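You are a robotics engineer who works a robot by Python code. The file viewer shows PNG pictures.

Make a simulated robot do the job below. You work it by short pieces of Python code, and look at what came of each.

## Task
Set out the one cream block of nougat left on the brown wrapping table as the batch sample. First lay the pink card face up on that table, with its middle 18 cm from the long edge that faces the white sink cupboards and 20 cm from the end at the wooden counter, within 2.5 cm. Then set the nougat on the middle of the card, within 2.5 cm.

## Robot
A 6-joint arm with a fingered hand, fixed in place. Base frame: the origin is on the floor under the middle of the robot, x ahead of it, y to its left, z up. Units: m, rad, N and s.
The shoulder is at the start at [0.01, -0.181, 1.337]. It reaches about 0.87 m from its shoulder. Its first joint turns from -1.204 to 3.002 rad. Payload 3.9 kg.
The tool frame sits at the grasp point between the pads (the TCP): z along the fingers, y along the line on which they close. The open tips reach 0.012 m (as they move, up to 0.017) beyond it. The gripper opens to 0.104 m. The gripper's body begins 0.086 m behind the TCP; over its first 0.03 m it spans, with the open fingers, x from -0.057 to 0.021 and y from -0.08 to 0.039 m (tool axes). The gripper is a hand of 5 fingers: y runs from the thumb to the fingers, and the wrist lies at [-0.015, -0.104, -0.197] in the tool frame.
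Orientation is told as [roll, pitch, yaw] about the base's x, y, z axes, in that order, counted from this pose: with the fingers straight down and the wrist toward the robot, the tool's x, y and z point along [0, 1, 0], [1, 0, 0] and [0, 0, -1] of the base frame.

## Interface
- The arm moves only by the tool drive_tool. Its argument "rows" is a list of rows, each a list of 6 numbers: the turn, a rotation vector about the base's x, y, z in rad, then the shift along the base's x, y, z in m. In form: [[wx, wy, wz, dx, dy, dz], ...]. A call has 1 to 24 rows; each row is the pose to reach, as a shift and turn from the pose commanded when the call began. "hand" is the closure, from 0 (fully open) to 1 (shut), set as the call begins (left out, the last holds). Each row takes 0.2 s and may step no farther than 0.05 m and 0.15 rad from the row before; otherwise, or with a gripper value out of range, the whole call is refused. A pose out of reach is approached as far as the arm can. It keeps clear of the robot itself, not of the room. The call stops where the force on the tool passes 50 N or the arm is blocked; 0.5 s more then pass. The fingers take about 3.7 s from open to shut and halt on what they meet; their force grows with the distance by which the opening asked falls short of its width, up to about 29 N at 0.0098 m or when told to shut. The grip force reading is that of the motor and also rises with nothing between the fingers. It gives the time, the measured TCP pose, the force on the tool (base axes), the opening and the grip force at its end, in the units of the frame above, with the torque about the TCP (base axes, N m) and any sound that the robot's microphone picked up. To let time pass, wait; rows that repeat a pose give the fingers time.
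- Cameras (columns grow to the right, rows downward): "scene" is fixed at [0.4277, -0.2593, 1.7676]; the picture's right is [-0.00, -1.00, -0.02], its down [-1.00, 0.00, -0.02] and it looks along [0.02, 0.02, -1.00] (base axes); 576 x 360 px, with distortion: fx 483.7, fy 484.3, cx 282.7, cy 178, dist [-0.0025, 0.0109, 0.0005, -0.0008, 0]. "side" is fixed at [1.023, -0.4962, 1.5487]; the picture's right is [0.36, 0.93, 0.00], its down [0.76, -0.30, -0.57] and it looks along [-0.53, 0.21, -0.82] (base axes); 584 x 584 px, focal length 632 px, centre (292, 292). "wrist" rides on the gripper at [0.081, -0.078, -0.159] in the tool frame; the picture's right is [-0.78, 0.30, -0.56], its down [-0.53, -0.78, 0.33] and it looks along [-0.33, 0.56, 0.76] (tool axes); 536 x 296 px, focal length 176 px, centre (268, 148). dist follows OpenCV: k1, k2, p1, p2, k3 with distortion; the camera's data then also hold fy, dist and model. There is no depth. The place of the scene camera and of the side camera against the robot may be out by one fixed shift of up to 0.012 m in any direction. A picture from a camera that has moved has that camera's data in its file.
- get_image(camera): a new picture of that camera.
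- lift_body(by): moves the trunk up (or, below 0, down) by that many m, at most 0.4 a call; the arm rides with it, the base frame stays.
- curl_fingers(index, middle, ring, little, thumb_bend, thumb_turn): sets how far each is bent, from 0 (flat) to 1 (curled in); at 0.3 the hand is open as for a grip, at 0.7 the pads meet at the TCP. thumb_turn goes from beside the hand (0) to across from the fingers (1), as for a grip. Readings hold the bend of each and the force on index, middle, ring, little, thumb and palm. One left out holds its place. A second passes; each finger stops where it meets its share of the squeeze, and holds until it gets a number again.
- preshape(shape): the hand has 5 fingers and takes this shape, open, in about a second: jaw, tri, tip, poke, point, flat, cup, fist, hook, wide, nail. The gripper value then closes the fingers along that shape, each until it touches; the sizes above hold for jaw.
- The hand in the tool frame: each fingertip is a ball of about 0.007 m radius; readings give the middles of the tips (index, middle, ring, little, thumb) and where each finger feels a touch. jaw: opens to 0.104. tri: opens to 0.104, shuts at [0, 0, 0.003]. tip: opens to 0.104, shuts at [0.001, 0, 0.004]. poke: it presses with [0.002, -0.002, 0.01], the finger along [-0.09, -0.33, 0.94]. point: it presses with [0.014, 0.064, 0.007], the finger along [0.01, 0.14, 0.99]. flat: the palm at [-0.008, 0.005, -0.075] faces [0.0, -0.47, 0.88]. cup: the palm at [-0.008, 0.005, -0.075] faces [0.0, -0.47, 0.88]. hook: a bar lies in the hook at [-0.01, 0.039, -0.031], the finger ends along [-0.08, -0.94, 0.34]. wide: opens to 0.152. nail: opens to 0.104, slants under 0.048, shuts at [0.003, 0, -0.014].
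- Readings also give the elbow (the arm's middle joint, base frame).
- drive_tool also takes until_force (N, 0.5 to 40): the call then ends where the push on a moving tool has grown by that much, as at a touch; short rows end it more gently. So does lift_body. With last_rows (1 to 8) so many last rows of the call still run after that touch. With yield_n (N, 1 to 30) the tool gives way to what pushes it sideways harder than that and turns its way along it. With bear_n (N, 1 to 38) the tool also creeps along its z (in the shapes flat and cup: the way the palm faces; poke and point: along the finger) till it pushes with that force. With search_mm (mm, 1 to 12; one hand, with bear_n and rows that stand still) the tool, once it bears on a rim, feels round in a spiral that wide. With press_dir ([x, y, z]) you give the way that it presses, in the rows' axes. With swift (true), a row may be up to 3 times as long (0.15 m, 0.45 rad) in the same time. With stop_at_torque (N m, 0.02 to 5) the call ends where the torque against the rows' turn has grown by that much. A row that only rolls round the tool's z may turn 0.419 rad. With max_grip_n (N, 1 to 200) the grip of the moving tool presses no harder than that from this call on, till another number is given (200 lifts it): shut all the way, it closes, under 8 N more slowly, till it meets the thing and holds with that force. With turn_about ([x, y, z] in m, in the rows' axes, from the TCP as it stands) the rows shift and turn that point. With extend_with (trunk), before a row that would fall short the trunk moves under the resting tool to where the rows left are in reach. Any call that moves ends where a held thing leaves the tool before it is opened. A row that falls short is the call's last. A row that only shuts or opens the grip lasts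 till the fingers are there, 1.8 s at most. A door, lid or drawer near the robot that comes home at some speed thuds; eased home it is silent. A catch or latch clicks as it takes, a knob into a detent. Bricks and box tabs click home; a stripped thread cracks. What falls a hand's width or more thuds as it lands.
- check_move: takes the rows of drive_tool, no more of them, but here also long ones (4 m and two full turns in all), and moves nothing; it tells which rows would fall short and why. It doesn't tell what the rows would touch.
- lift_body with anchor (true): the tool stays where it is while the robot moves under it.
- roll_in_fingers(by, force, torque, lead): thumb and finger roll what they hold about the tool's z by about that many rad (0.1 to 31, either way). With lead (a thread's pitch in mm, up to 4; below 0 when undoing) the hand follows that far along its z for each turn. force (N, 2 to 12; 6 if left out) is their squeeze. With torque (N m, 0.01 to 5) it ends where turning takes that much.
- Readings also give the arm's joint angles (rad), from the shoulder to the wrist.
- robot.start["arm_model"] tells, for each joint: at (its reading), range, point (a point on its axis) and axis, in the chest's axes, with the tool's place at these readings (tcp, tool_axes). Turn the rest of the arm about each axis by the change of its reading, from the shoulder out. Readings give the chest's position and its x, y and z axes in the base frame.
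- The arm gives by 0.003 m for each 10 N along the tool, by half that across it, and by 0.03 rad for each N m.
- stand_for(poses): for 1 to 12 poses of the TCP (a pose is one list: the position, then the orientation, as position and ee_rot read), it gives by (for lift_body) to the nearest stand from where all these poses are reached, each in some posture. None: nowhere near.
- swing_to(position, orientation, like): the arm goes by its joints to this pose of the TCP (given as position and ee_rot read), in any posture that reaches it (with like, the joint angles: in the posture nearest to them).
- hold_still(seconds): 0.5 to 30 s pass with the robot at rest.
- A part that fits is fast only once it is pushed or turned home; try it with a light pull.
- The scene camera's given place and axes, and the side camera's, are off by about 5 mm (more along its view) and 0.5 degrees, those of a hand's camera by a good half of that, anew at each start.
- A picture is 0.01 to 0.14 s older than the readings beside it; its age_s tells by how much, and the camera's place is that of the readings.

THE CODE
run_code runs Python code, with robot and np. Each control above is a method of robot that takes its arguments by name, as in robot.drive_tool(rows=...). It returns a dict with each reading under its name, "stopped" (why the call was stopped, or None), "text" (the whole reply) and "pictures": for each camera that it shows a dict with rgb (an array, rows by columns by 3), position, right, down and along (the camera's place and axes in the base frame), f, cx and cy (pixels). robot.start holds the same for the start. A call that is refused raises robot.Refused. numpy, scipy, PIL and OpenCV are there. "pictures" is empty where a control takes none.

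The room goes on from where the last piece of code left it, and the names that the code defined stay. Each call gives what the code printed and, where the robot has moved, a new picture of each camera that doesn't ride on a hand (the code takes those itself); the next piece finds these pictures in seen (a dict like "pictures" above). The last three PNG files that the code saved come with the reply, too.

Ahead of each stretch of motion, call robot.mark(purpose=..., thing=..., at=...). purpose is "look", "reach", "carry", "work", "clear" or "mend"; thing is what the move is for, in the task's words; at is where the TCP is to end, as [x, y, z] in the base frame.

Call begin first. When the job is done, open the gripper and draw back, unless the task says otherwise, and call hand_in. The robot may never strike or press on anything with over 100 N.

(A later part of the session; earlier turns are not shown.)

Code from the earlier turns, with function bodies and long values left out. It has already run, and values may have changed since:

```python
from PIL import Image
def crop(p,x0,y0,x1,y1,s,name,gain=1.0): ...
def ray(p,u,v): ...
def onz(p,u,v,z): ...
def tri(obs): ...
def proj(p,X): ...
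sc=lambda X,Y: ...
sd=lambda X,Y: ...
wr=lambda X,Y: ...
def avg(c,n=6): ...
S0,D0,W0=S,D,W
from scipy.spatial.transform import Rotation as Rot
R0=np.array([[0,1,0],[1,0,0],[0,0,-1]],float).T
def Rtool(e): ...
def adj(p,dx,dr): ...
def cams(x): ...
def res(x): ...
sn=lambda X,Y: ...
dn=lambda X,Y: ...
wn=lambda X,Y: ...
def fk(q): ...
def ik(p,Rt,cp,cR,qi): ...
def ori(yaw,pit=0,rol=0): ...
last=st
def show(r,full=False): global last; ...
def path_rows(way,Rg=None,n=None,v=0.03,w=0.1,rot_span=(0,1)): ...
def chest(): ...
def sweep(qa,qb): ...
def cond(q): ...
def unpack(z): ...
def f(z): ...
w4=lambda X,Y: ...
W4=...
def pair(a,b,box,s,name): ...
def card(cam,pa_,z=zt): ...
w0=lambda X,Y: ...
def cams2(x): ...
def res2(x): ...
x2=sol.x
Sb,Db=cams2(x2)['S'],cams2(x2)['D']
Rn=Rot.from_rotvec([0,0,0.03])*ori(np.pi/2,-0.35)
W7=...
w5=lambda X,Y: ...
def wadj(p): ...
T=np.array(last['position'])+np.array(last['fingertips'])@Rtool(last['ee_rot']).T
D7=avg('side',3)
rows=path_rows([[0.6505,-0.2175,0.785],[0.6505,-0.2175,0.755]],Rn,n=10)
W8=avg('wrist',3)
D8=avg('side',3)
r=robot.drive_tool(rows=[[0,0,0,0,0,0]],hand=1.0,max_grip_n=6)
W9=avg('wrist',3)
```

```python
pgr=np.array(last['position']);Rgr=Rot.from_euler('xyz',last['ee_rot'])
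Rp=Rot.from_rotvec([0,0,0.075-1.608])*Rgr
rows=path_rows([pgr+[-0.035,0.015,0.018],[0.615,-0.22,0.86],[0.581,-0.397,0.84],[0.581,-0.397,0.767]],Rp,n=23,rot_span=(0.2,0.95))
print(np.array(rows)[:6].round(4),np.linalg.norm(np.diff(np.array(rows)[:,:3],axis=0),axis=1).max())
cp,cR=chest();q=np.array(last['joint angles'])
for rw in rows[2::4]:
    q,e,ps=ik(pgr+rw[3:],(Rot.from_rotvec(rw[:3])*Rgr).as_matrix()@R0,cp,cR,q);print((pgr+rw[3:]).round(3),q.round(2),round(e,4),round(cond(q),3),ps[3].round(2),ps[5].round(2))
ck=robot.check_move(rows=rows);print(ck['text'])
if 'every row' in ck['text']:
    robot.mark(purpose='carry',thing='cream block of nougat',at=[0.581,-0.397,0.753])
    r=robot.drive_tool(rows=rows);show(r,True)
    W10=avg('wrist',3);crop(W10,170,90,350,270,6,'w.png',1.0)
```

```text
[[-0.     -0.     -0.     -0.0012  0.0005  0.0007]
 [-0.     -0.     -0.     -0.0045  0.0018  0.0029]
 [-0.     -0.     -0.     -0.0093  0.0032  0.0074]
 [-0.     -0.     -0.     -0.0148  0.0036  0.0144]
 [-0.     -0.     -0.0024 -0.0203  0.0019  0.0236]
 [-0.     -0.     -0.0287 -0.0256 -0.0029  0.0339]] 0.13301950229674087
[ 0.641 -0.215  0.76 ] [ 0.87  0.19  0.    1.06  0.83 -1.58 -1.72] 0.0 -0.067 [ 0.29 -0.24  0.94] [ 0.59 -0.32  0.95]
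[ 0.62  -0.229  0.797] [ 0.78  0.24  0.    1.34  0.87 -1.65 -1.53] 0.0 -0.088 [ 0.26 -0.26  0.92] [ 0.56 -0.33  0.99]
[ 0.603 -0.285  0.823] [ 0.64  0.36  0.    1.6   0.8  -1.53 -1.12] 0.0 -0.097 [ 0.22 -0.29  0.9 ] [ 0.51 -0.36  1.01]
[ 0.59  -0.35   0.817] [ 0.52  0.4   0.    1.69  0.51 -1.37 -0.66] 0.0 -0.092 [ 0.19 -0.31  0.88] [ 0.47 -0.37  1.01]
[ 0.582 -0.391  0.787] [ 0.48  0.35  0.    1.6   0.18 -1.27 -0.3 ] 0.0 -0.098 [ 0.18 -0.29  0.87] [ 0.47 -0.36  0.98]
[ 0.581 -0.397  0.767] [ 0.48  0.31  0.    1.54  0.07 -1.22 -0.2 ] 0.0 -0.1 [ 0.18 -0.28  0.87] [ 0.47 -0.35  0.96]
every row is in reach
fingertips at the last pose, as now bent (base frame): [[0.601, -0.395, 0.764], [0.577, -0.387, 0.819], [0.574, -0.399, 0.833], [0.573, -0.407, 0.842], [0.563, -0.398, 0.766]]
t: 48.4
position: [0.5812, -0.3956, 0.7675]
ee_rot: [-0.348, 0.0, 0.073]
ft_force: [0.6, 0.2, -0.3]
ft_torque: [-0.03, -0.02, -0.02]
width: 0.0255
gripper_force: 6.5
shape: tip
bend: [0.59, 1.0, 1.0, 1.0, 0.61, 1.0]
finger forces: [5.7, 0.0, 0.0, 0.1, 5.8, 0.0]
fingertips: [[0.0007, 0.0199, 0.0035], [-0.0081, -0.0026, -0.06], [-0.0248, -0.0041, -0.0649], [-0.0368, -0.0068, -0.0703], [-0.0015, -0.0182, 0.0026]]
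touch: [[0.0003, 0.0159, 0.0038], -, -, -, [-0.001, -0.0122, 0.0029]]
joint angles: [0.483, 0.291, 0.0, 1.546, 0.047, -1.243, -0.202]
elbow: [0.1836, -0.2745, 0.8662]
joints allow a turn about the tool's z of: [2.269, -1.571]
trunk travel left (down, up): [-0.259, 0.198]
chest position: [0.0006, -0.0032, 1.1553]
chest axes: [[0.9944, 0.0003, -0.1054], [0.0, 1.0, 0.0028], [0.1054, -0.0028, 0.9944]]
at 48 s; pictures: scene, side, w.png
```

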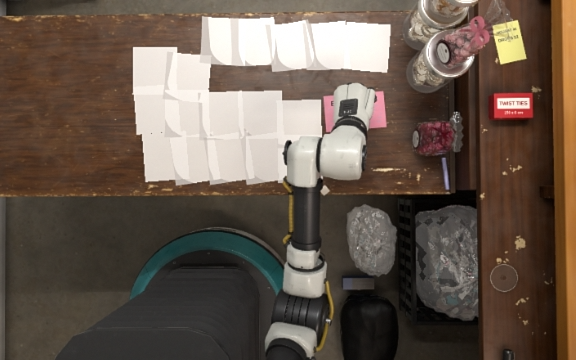

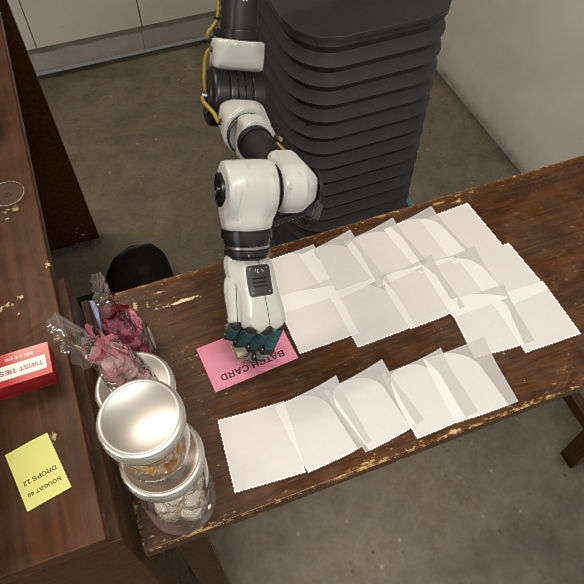

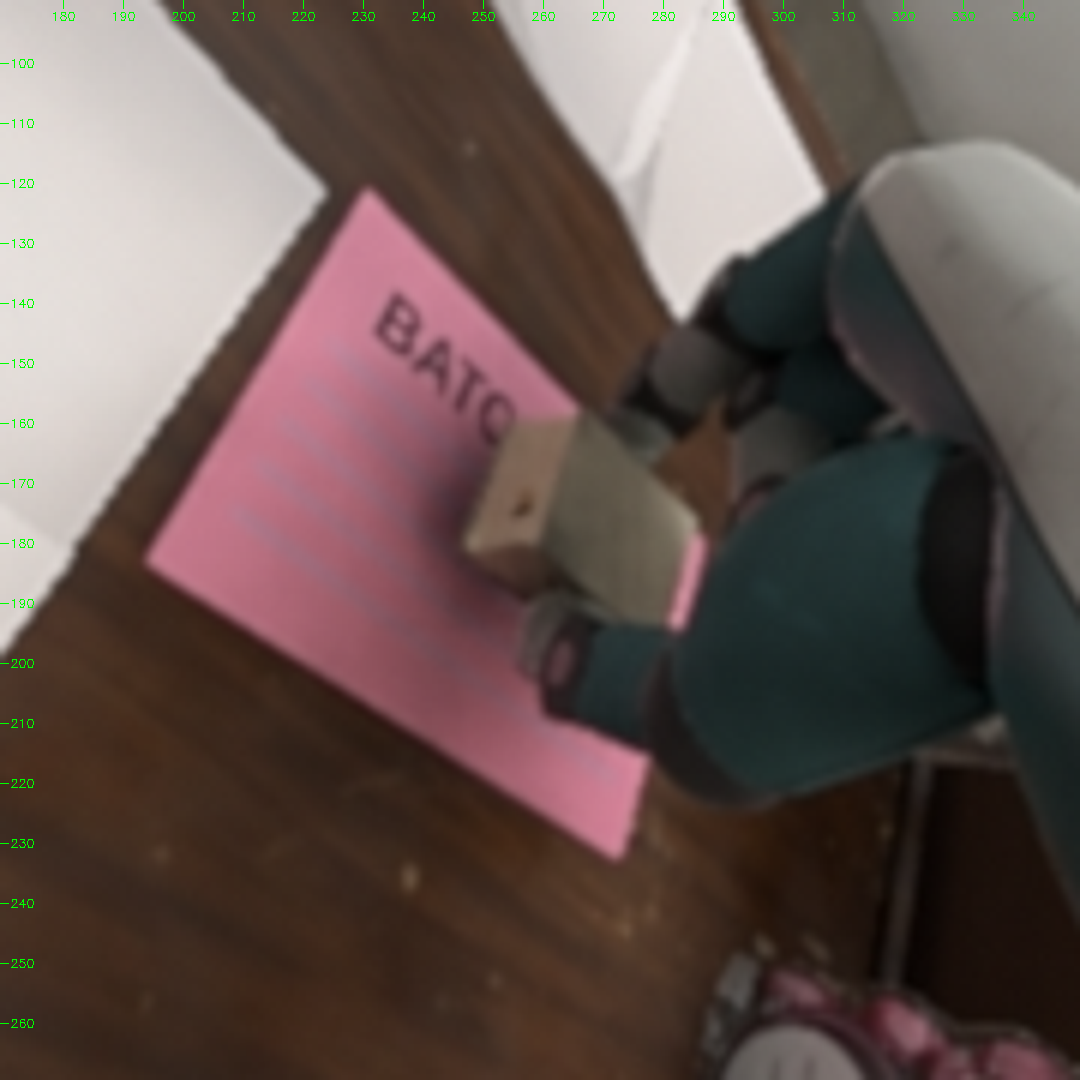

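```python
w6=lambda X,Y:(170+X/6-.5,90+Y/6-.5)
cam=wadj(W10)
cc=(onz(cam,*w6(367,184),0.741)+onz(cam,*w6(621,863),0.741))/2
nc=(onz(cam,*w6(538,540),0.758+0.015)+onz(cam,*w6(700,520),0.758+0.015))/2
print(cc,nc)
d=np.clip((cc-nc)[:2],-0.005,0.005)
rows=[[0,0,0,*(d*min(1,i/3)),-0.003*i] for i in range(1,4)]+[[0,0,0,*d,-0.009-0.0015*i] for i in range(1,8)]
r=robot.drive_tool(rows=np.array(rows).tolist(),until_force=2);show(r,True)
W11=avg('wrist',3);crop(W11,170,90,350,270,6,'w.png',1.0)
```

```text
[ 0.5831 -0.4007  0.741 ] [ 0.5848 -0.3979  0.773 ]
t: 50.4
position: [0.5773, -0.3976, 0.7555]
ee_rot: [-0.348, 0.0, 0.073]
ft_force: [0.7, 0.5, 0.9]
ft_torque: [-0.02, 0.0, 0.0]
width: 0.0232
gripper_force: 6.3
shape: tip
bend: [0.6, 1.0, 1.0, 1.0, 0.63, 1.0]
finger forces: [5.5, 0.0, 0.0, 0.1, 5.7, 0.1]
fingertips: [[0.0007, 0.0199, 0.0035], [-0.0081, -0.0026, -0.06], [-0.0248, -0.0041, -0.0649], [-0.0368, -0.0068, -0.0703], [-0.0001, -0.0187, 0.0037]]
touch: [[0.0013, 0.0147, 0.0039], -, -, -, [-0.0003, -0.0125, 0.0044]]
joint angles: [0.464, 0.297, 0.0, 1.532, 0.051, -1.21, -0.199]
elbow: [0.1775, -0.2791, 0.8697]
joints allow a turn about the tool's z of: [2.269, -1.571]
trunk travel left (down, up): [-0.259, 0.198]
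chest position: [0.0004, -0.0032, 1.1553]
chest axes: [[0.9944, 0.0003, -0.1053], [0.0, 1.0, 0.0027], [0.1053, -0.0027, 0.9944]]
stopped in row 7: the force on the tool changed by as much as was asked; the commanded pose now lies on the row's line, as far along as the tool got
at 50 s; pictures: scene, side, w.png
```

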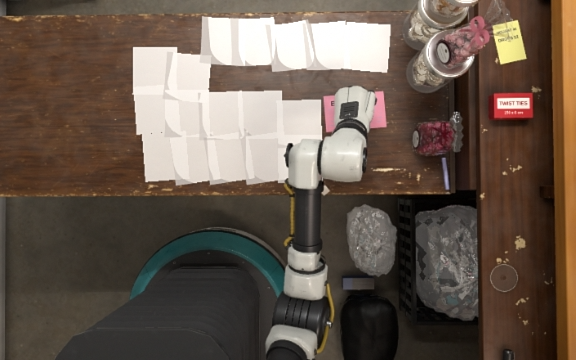

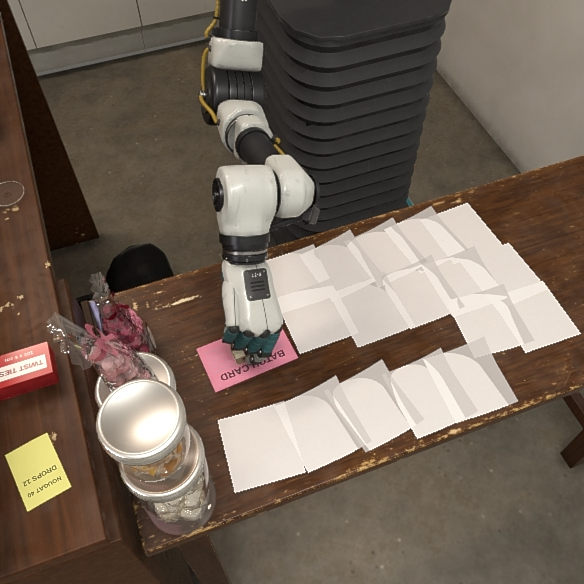

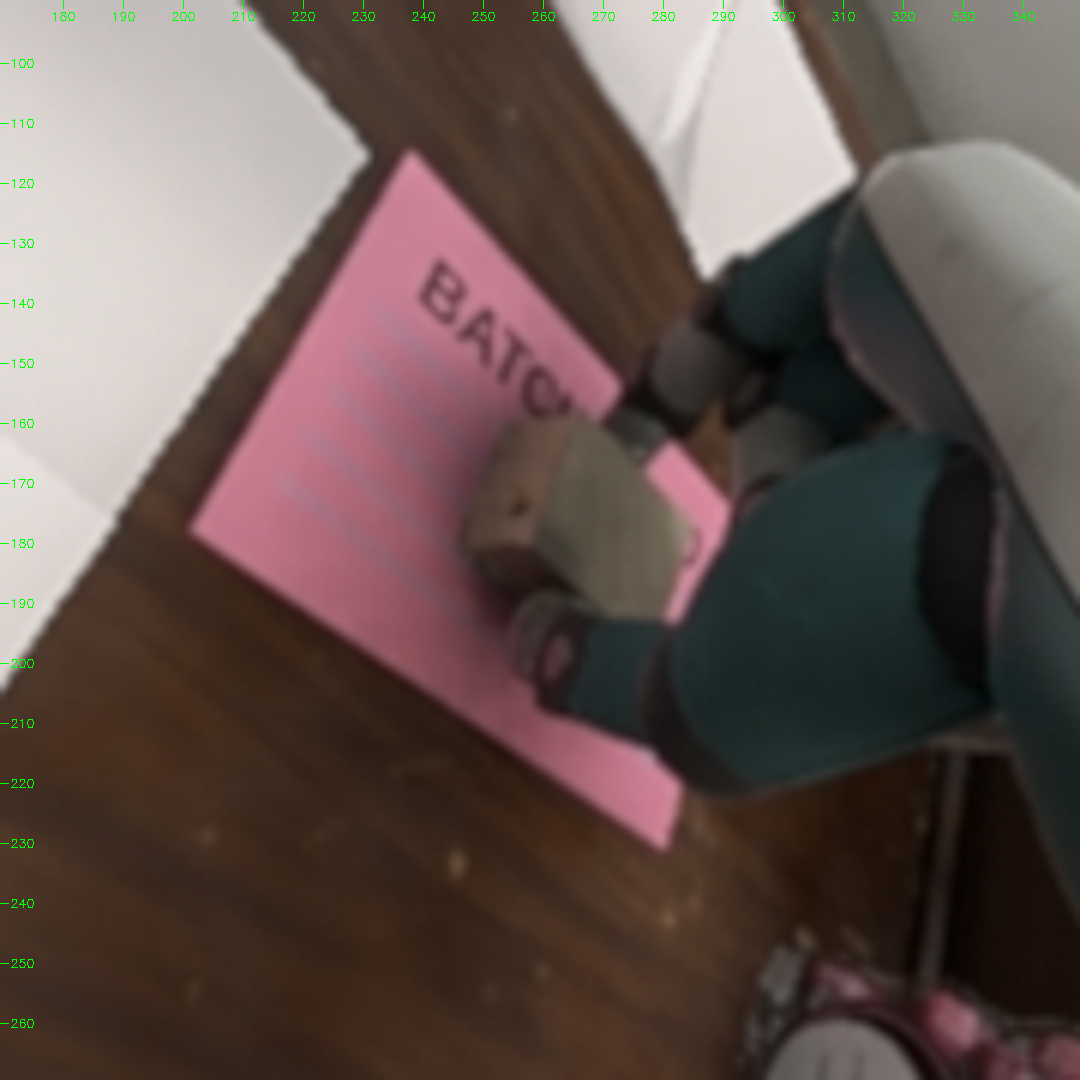

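```python
pe=[0.465,-0.375,0.86]
robot.mark(purpose='clear',thing='cream block of nougat',at=pe)
r=robot.drive_tool(rows=[[0,0,0,0,0,0]],hand=0.5);show(r)
if r['width']>0.04:
    p=np.array(r['position'])
    rows=path_rows([p+[0,0,0.07],p+[-0.01,0,0.10],pe],None,n=12)
    ck=robot.check_move(rows=rows);print(ck['text'])
    if 'every row' in ck['text']:
        r=robot.drive_tool(rows=rows,hand=0);show(r,True)
SE,DE=avg('scene'),avg('side')
print('card',card('scene',Sb,0.742),card('side',Db,0.742))
print('edge',onz(Sb,410,194.5,0.741),onz(Sb,335,194.7,0.741),'end',onz(Sb,448.3,105,0.741),onz(Db,88,299.5,0.741),onz(Db,145,551.5,0.741))
a=SE['rgb'].astype(int)[98:126,335:378];m=(a[...,1]>150)&(a[...,0]-a[...,1]<30);v,u=np.nonzero(m)
print('nougat',onz(Sb,u.mean()+335,v.mean()+98,0.759))
crop(SE,240,40,480,215,6,'a.png');crop(DE,170,290,420,440,6,'b.png')
Image.fromarray(np.clip(np.abs(SE['rgb'].astype(int)-S0['rgb'].astype(int))*3,0,255).astype(np.uint8)).resize((1152,720)).save('c.png')
```

```text
{'stopped': None, 't': 52.0, 'position': [0.5795, -0.398, 0.7559], 'ee_rot': [-0.348, -0.001, 0.072], 'ft_force': [-0.7, -0.3, 0.0], 'width': 0.0523, 'gripper_force': 0.1, 'finger forces': [0.0, 0.0, 0.0, 0.1, 0.0, 0.0]}
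every row is in reach
fingertips at the last pose, as now bent (base frame): [[0.498, -0.374, 0.855], [0.46, -0.368, 0.906], [0.458, -0.38, 0.92], [0.457, -0.388, 0.931], [0.431, -0.379, 0.856]]
t: 55.2
position: [0.4647, -0.3754, 0.8599]
ee_rot: [-0.348, -0.001, 0.072]
ft_force: [0.1, 0.2, -0.1]
ft_torque: [0.0, 0.0, 0.05]
width: 0.0976
gripper_force: 0.0
shape: tip
bend: [0.3, 0.93, 0.95, 0.96, 0.35, 0.97]
finger forces: [0.1, 0.0, 0.0, 0.0, 0.0, 0.0]
fingertips: [[-0.0006, 0.0594, 0.0017], [-0.0092, -0.0031, -0.0473], [-0.0255, -0.0066, -0.056], [-0.0357, -0.0079, -0.0615], [0.0002, -0.059, 0.0015]]
joint angles: [0.23, 0.497, 0.0, 2.183, 0.19, -1.621, -0.003]
elbow: [0.1071, -0.3386, 0.8655]
joints allow a turn about the tool's z of: [1.92, -1.222]
trunk travel left (down, up): [-0.259, 0.198]
chest position: [-0.0007, -0.0036, 1.155]
chest axes: [[0.9945, 0.0003, -0.1046], [0.0, 1.0, 0.003], [0.1046, -0.003, 0.9945]]
card [ 0.5832 -0.398   0.0773  0.1283  4.1959] [ 0.5829 -0.3983  0.0773  0.1283  4.4665]
edge [ 0.4063 -0.5132  0.741 ] [ 0.4071 -0.3555  0.741 ] end [ 0.5943 -0.5962  0.741 ] [ 0.4082 -0.5947  0.741 ] [ 0.7965 -0.5989  0.741 ]
nougat [ 0.5815 -0.398   0.759 ]
at 56 s; pictures: scene, side, a.png, b.png, c.png
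```

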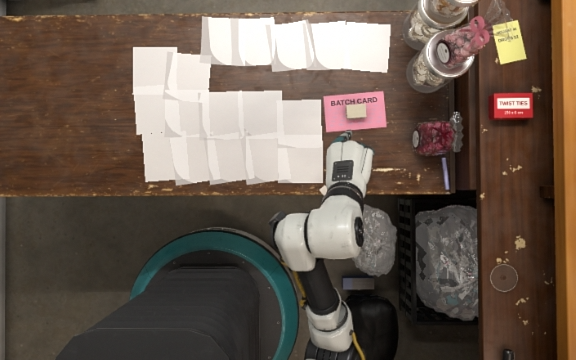

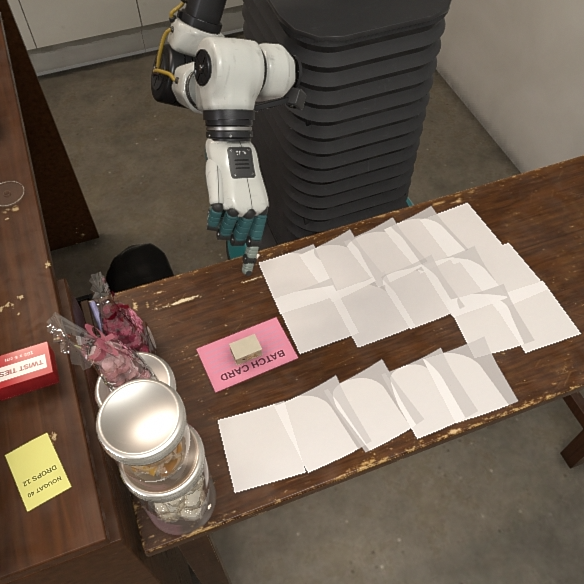

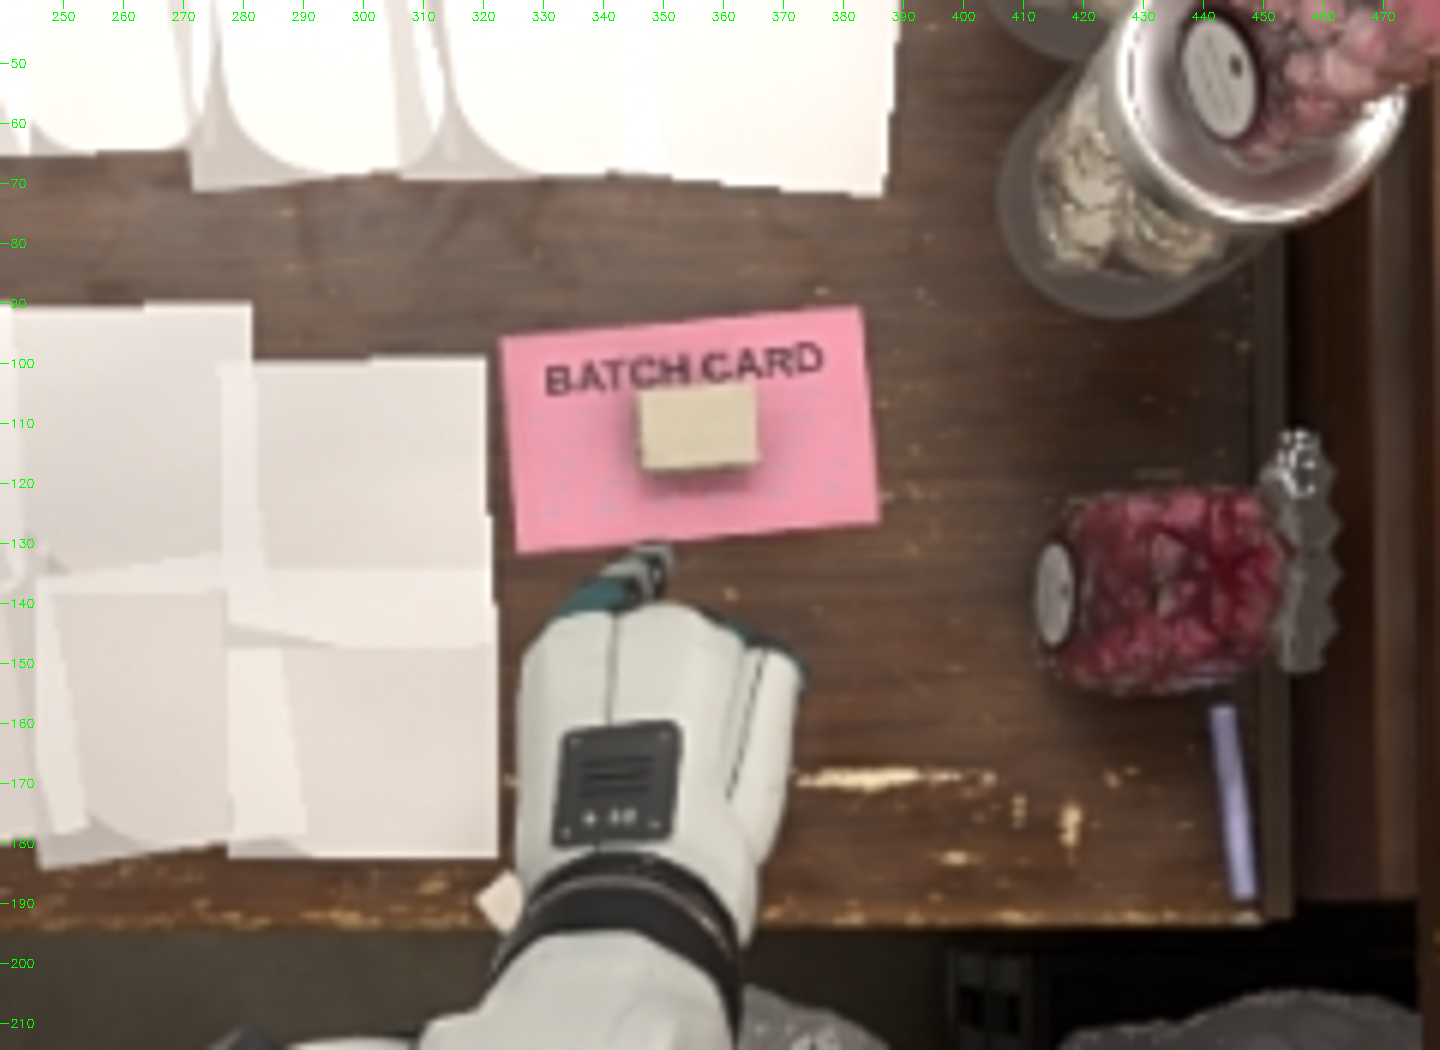

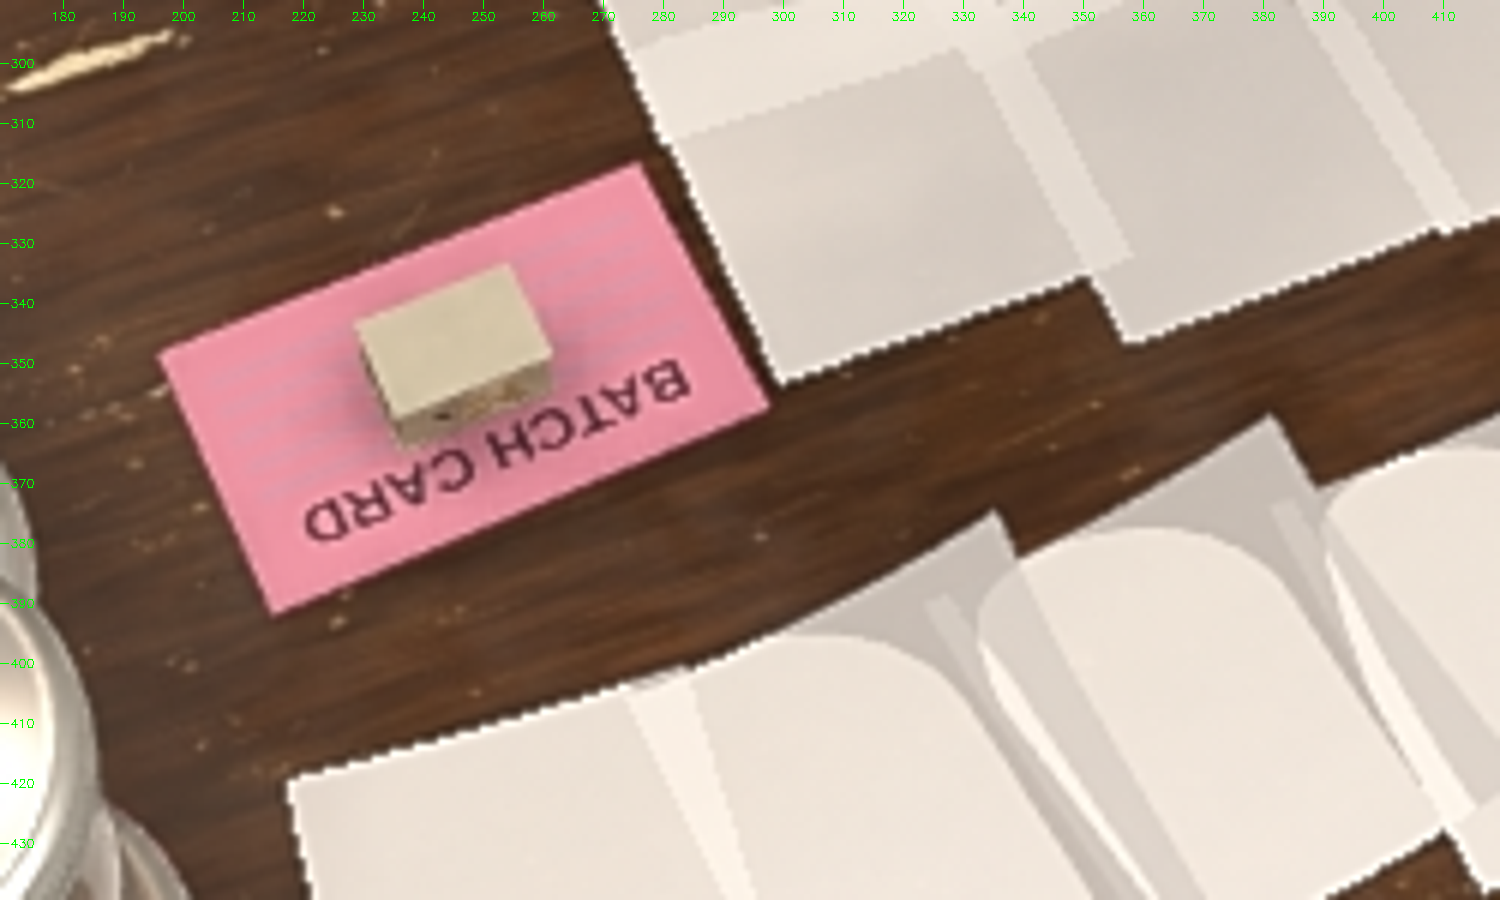

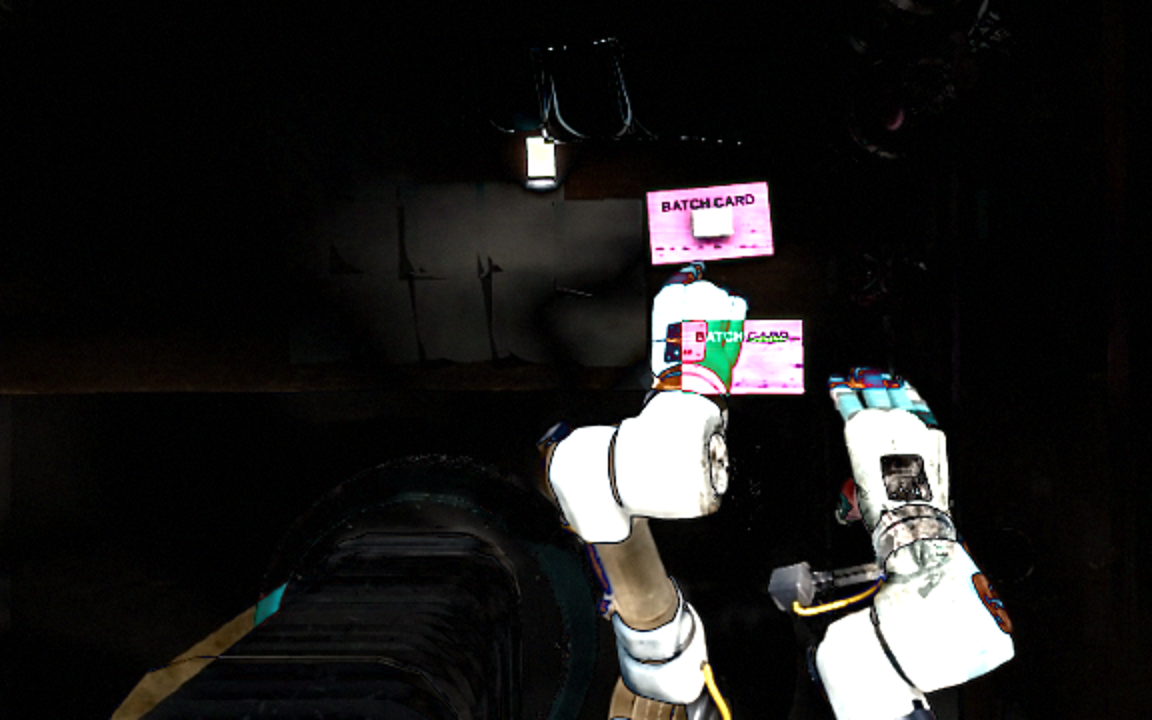

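```python
WE=avg('wrist',3)
for n,p in [('a.png',W7),('b.png',WE),('c.png',W4)]: crop(p,0,0,536,296,3,n)
```

```text
at 58 s; pictures: a.png, b.png, c.png
```

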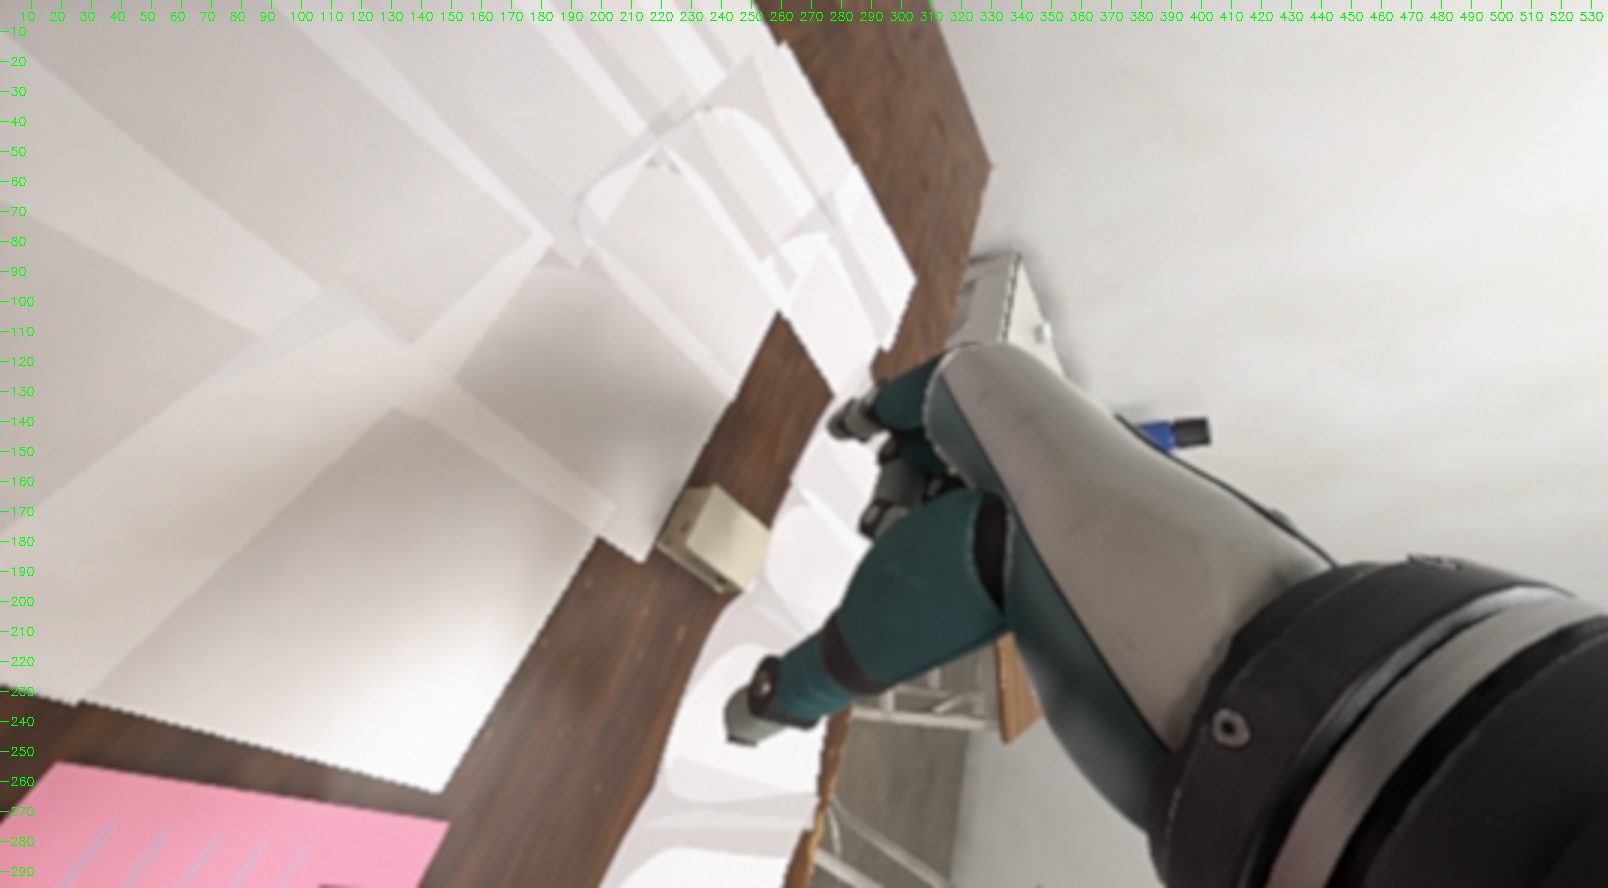

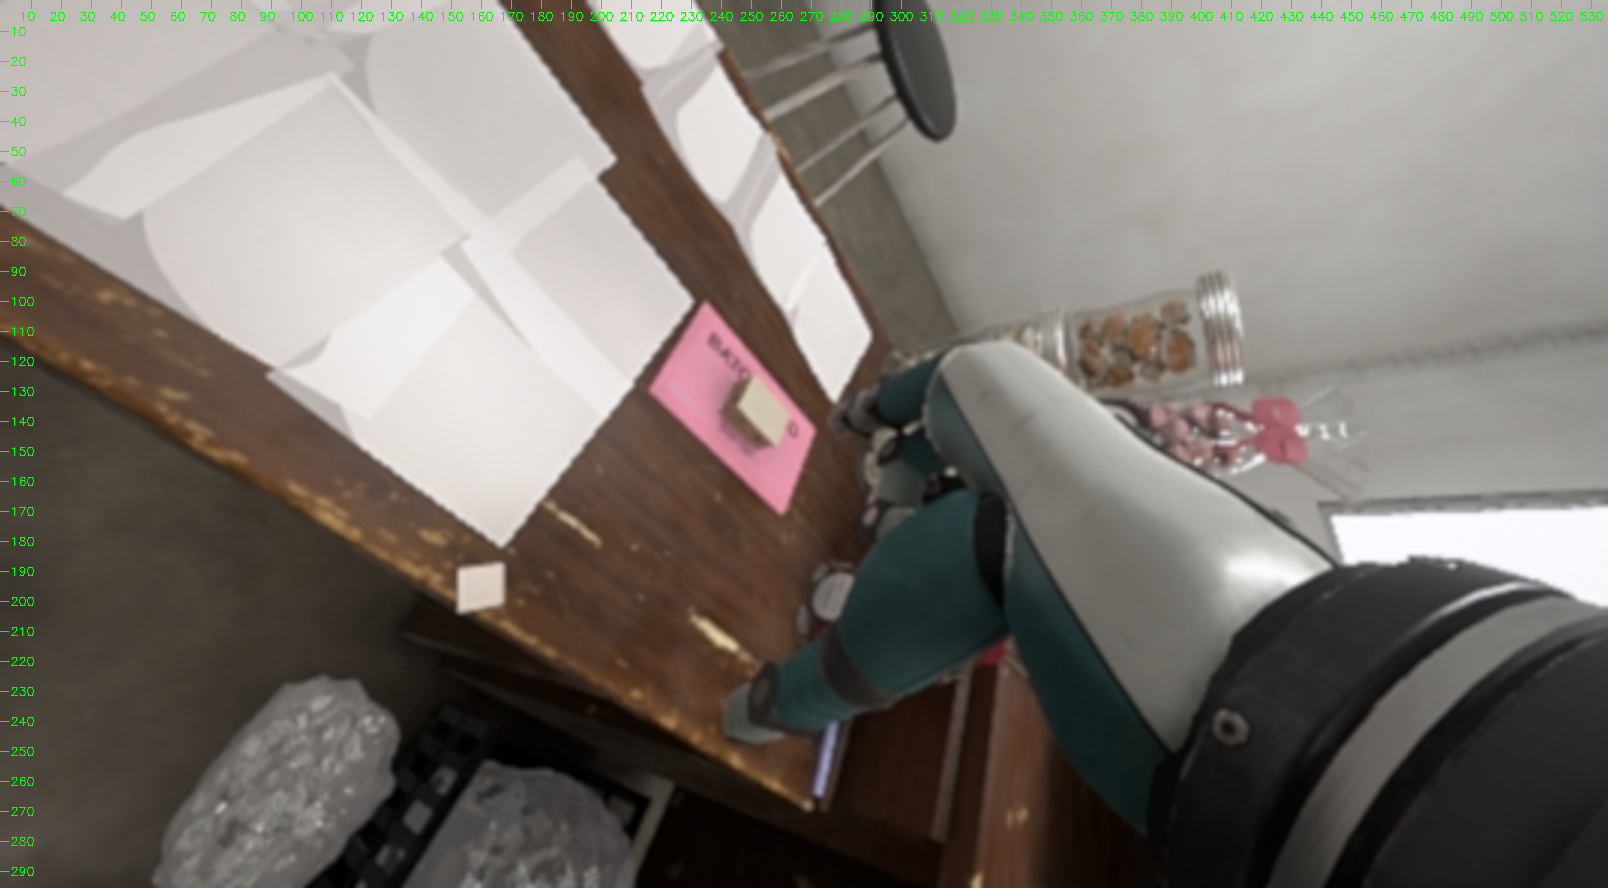

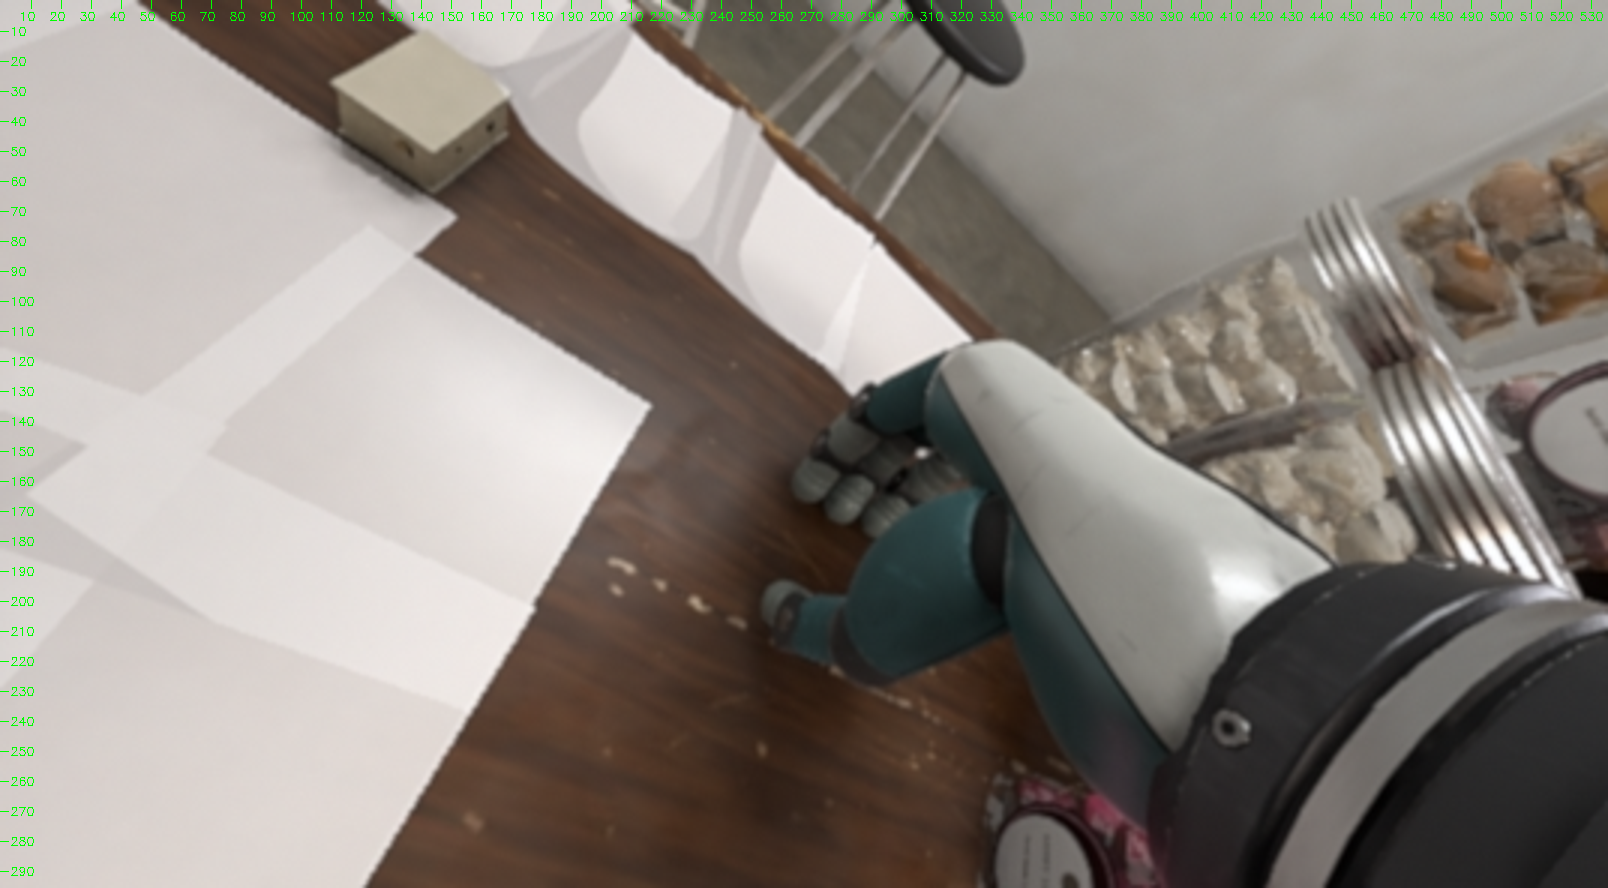

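Request:
hand_in()

```text
Handed in.
```

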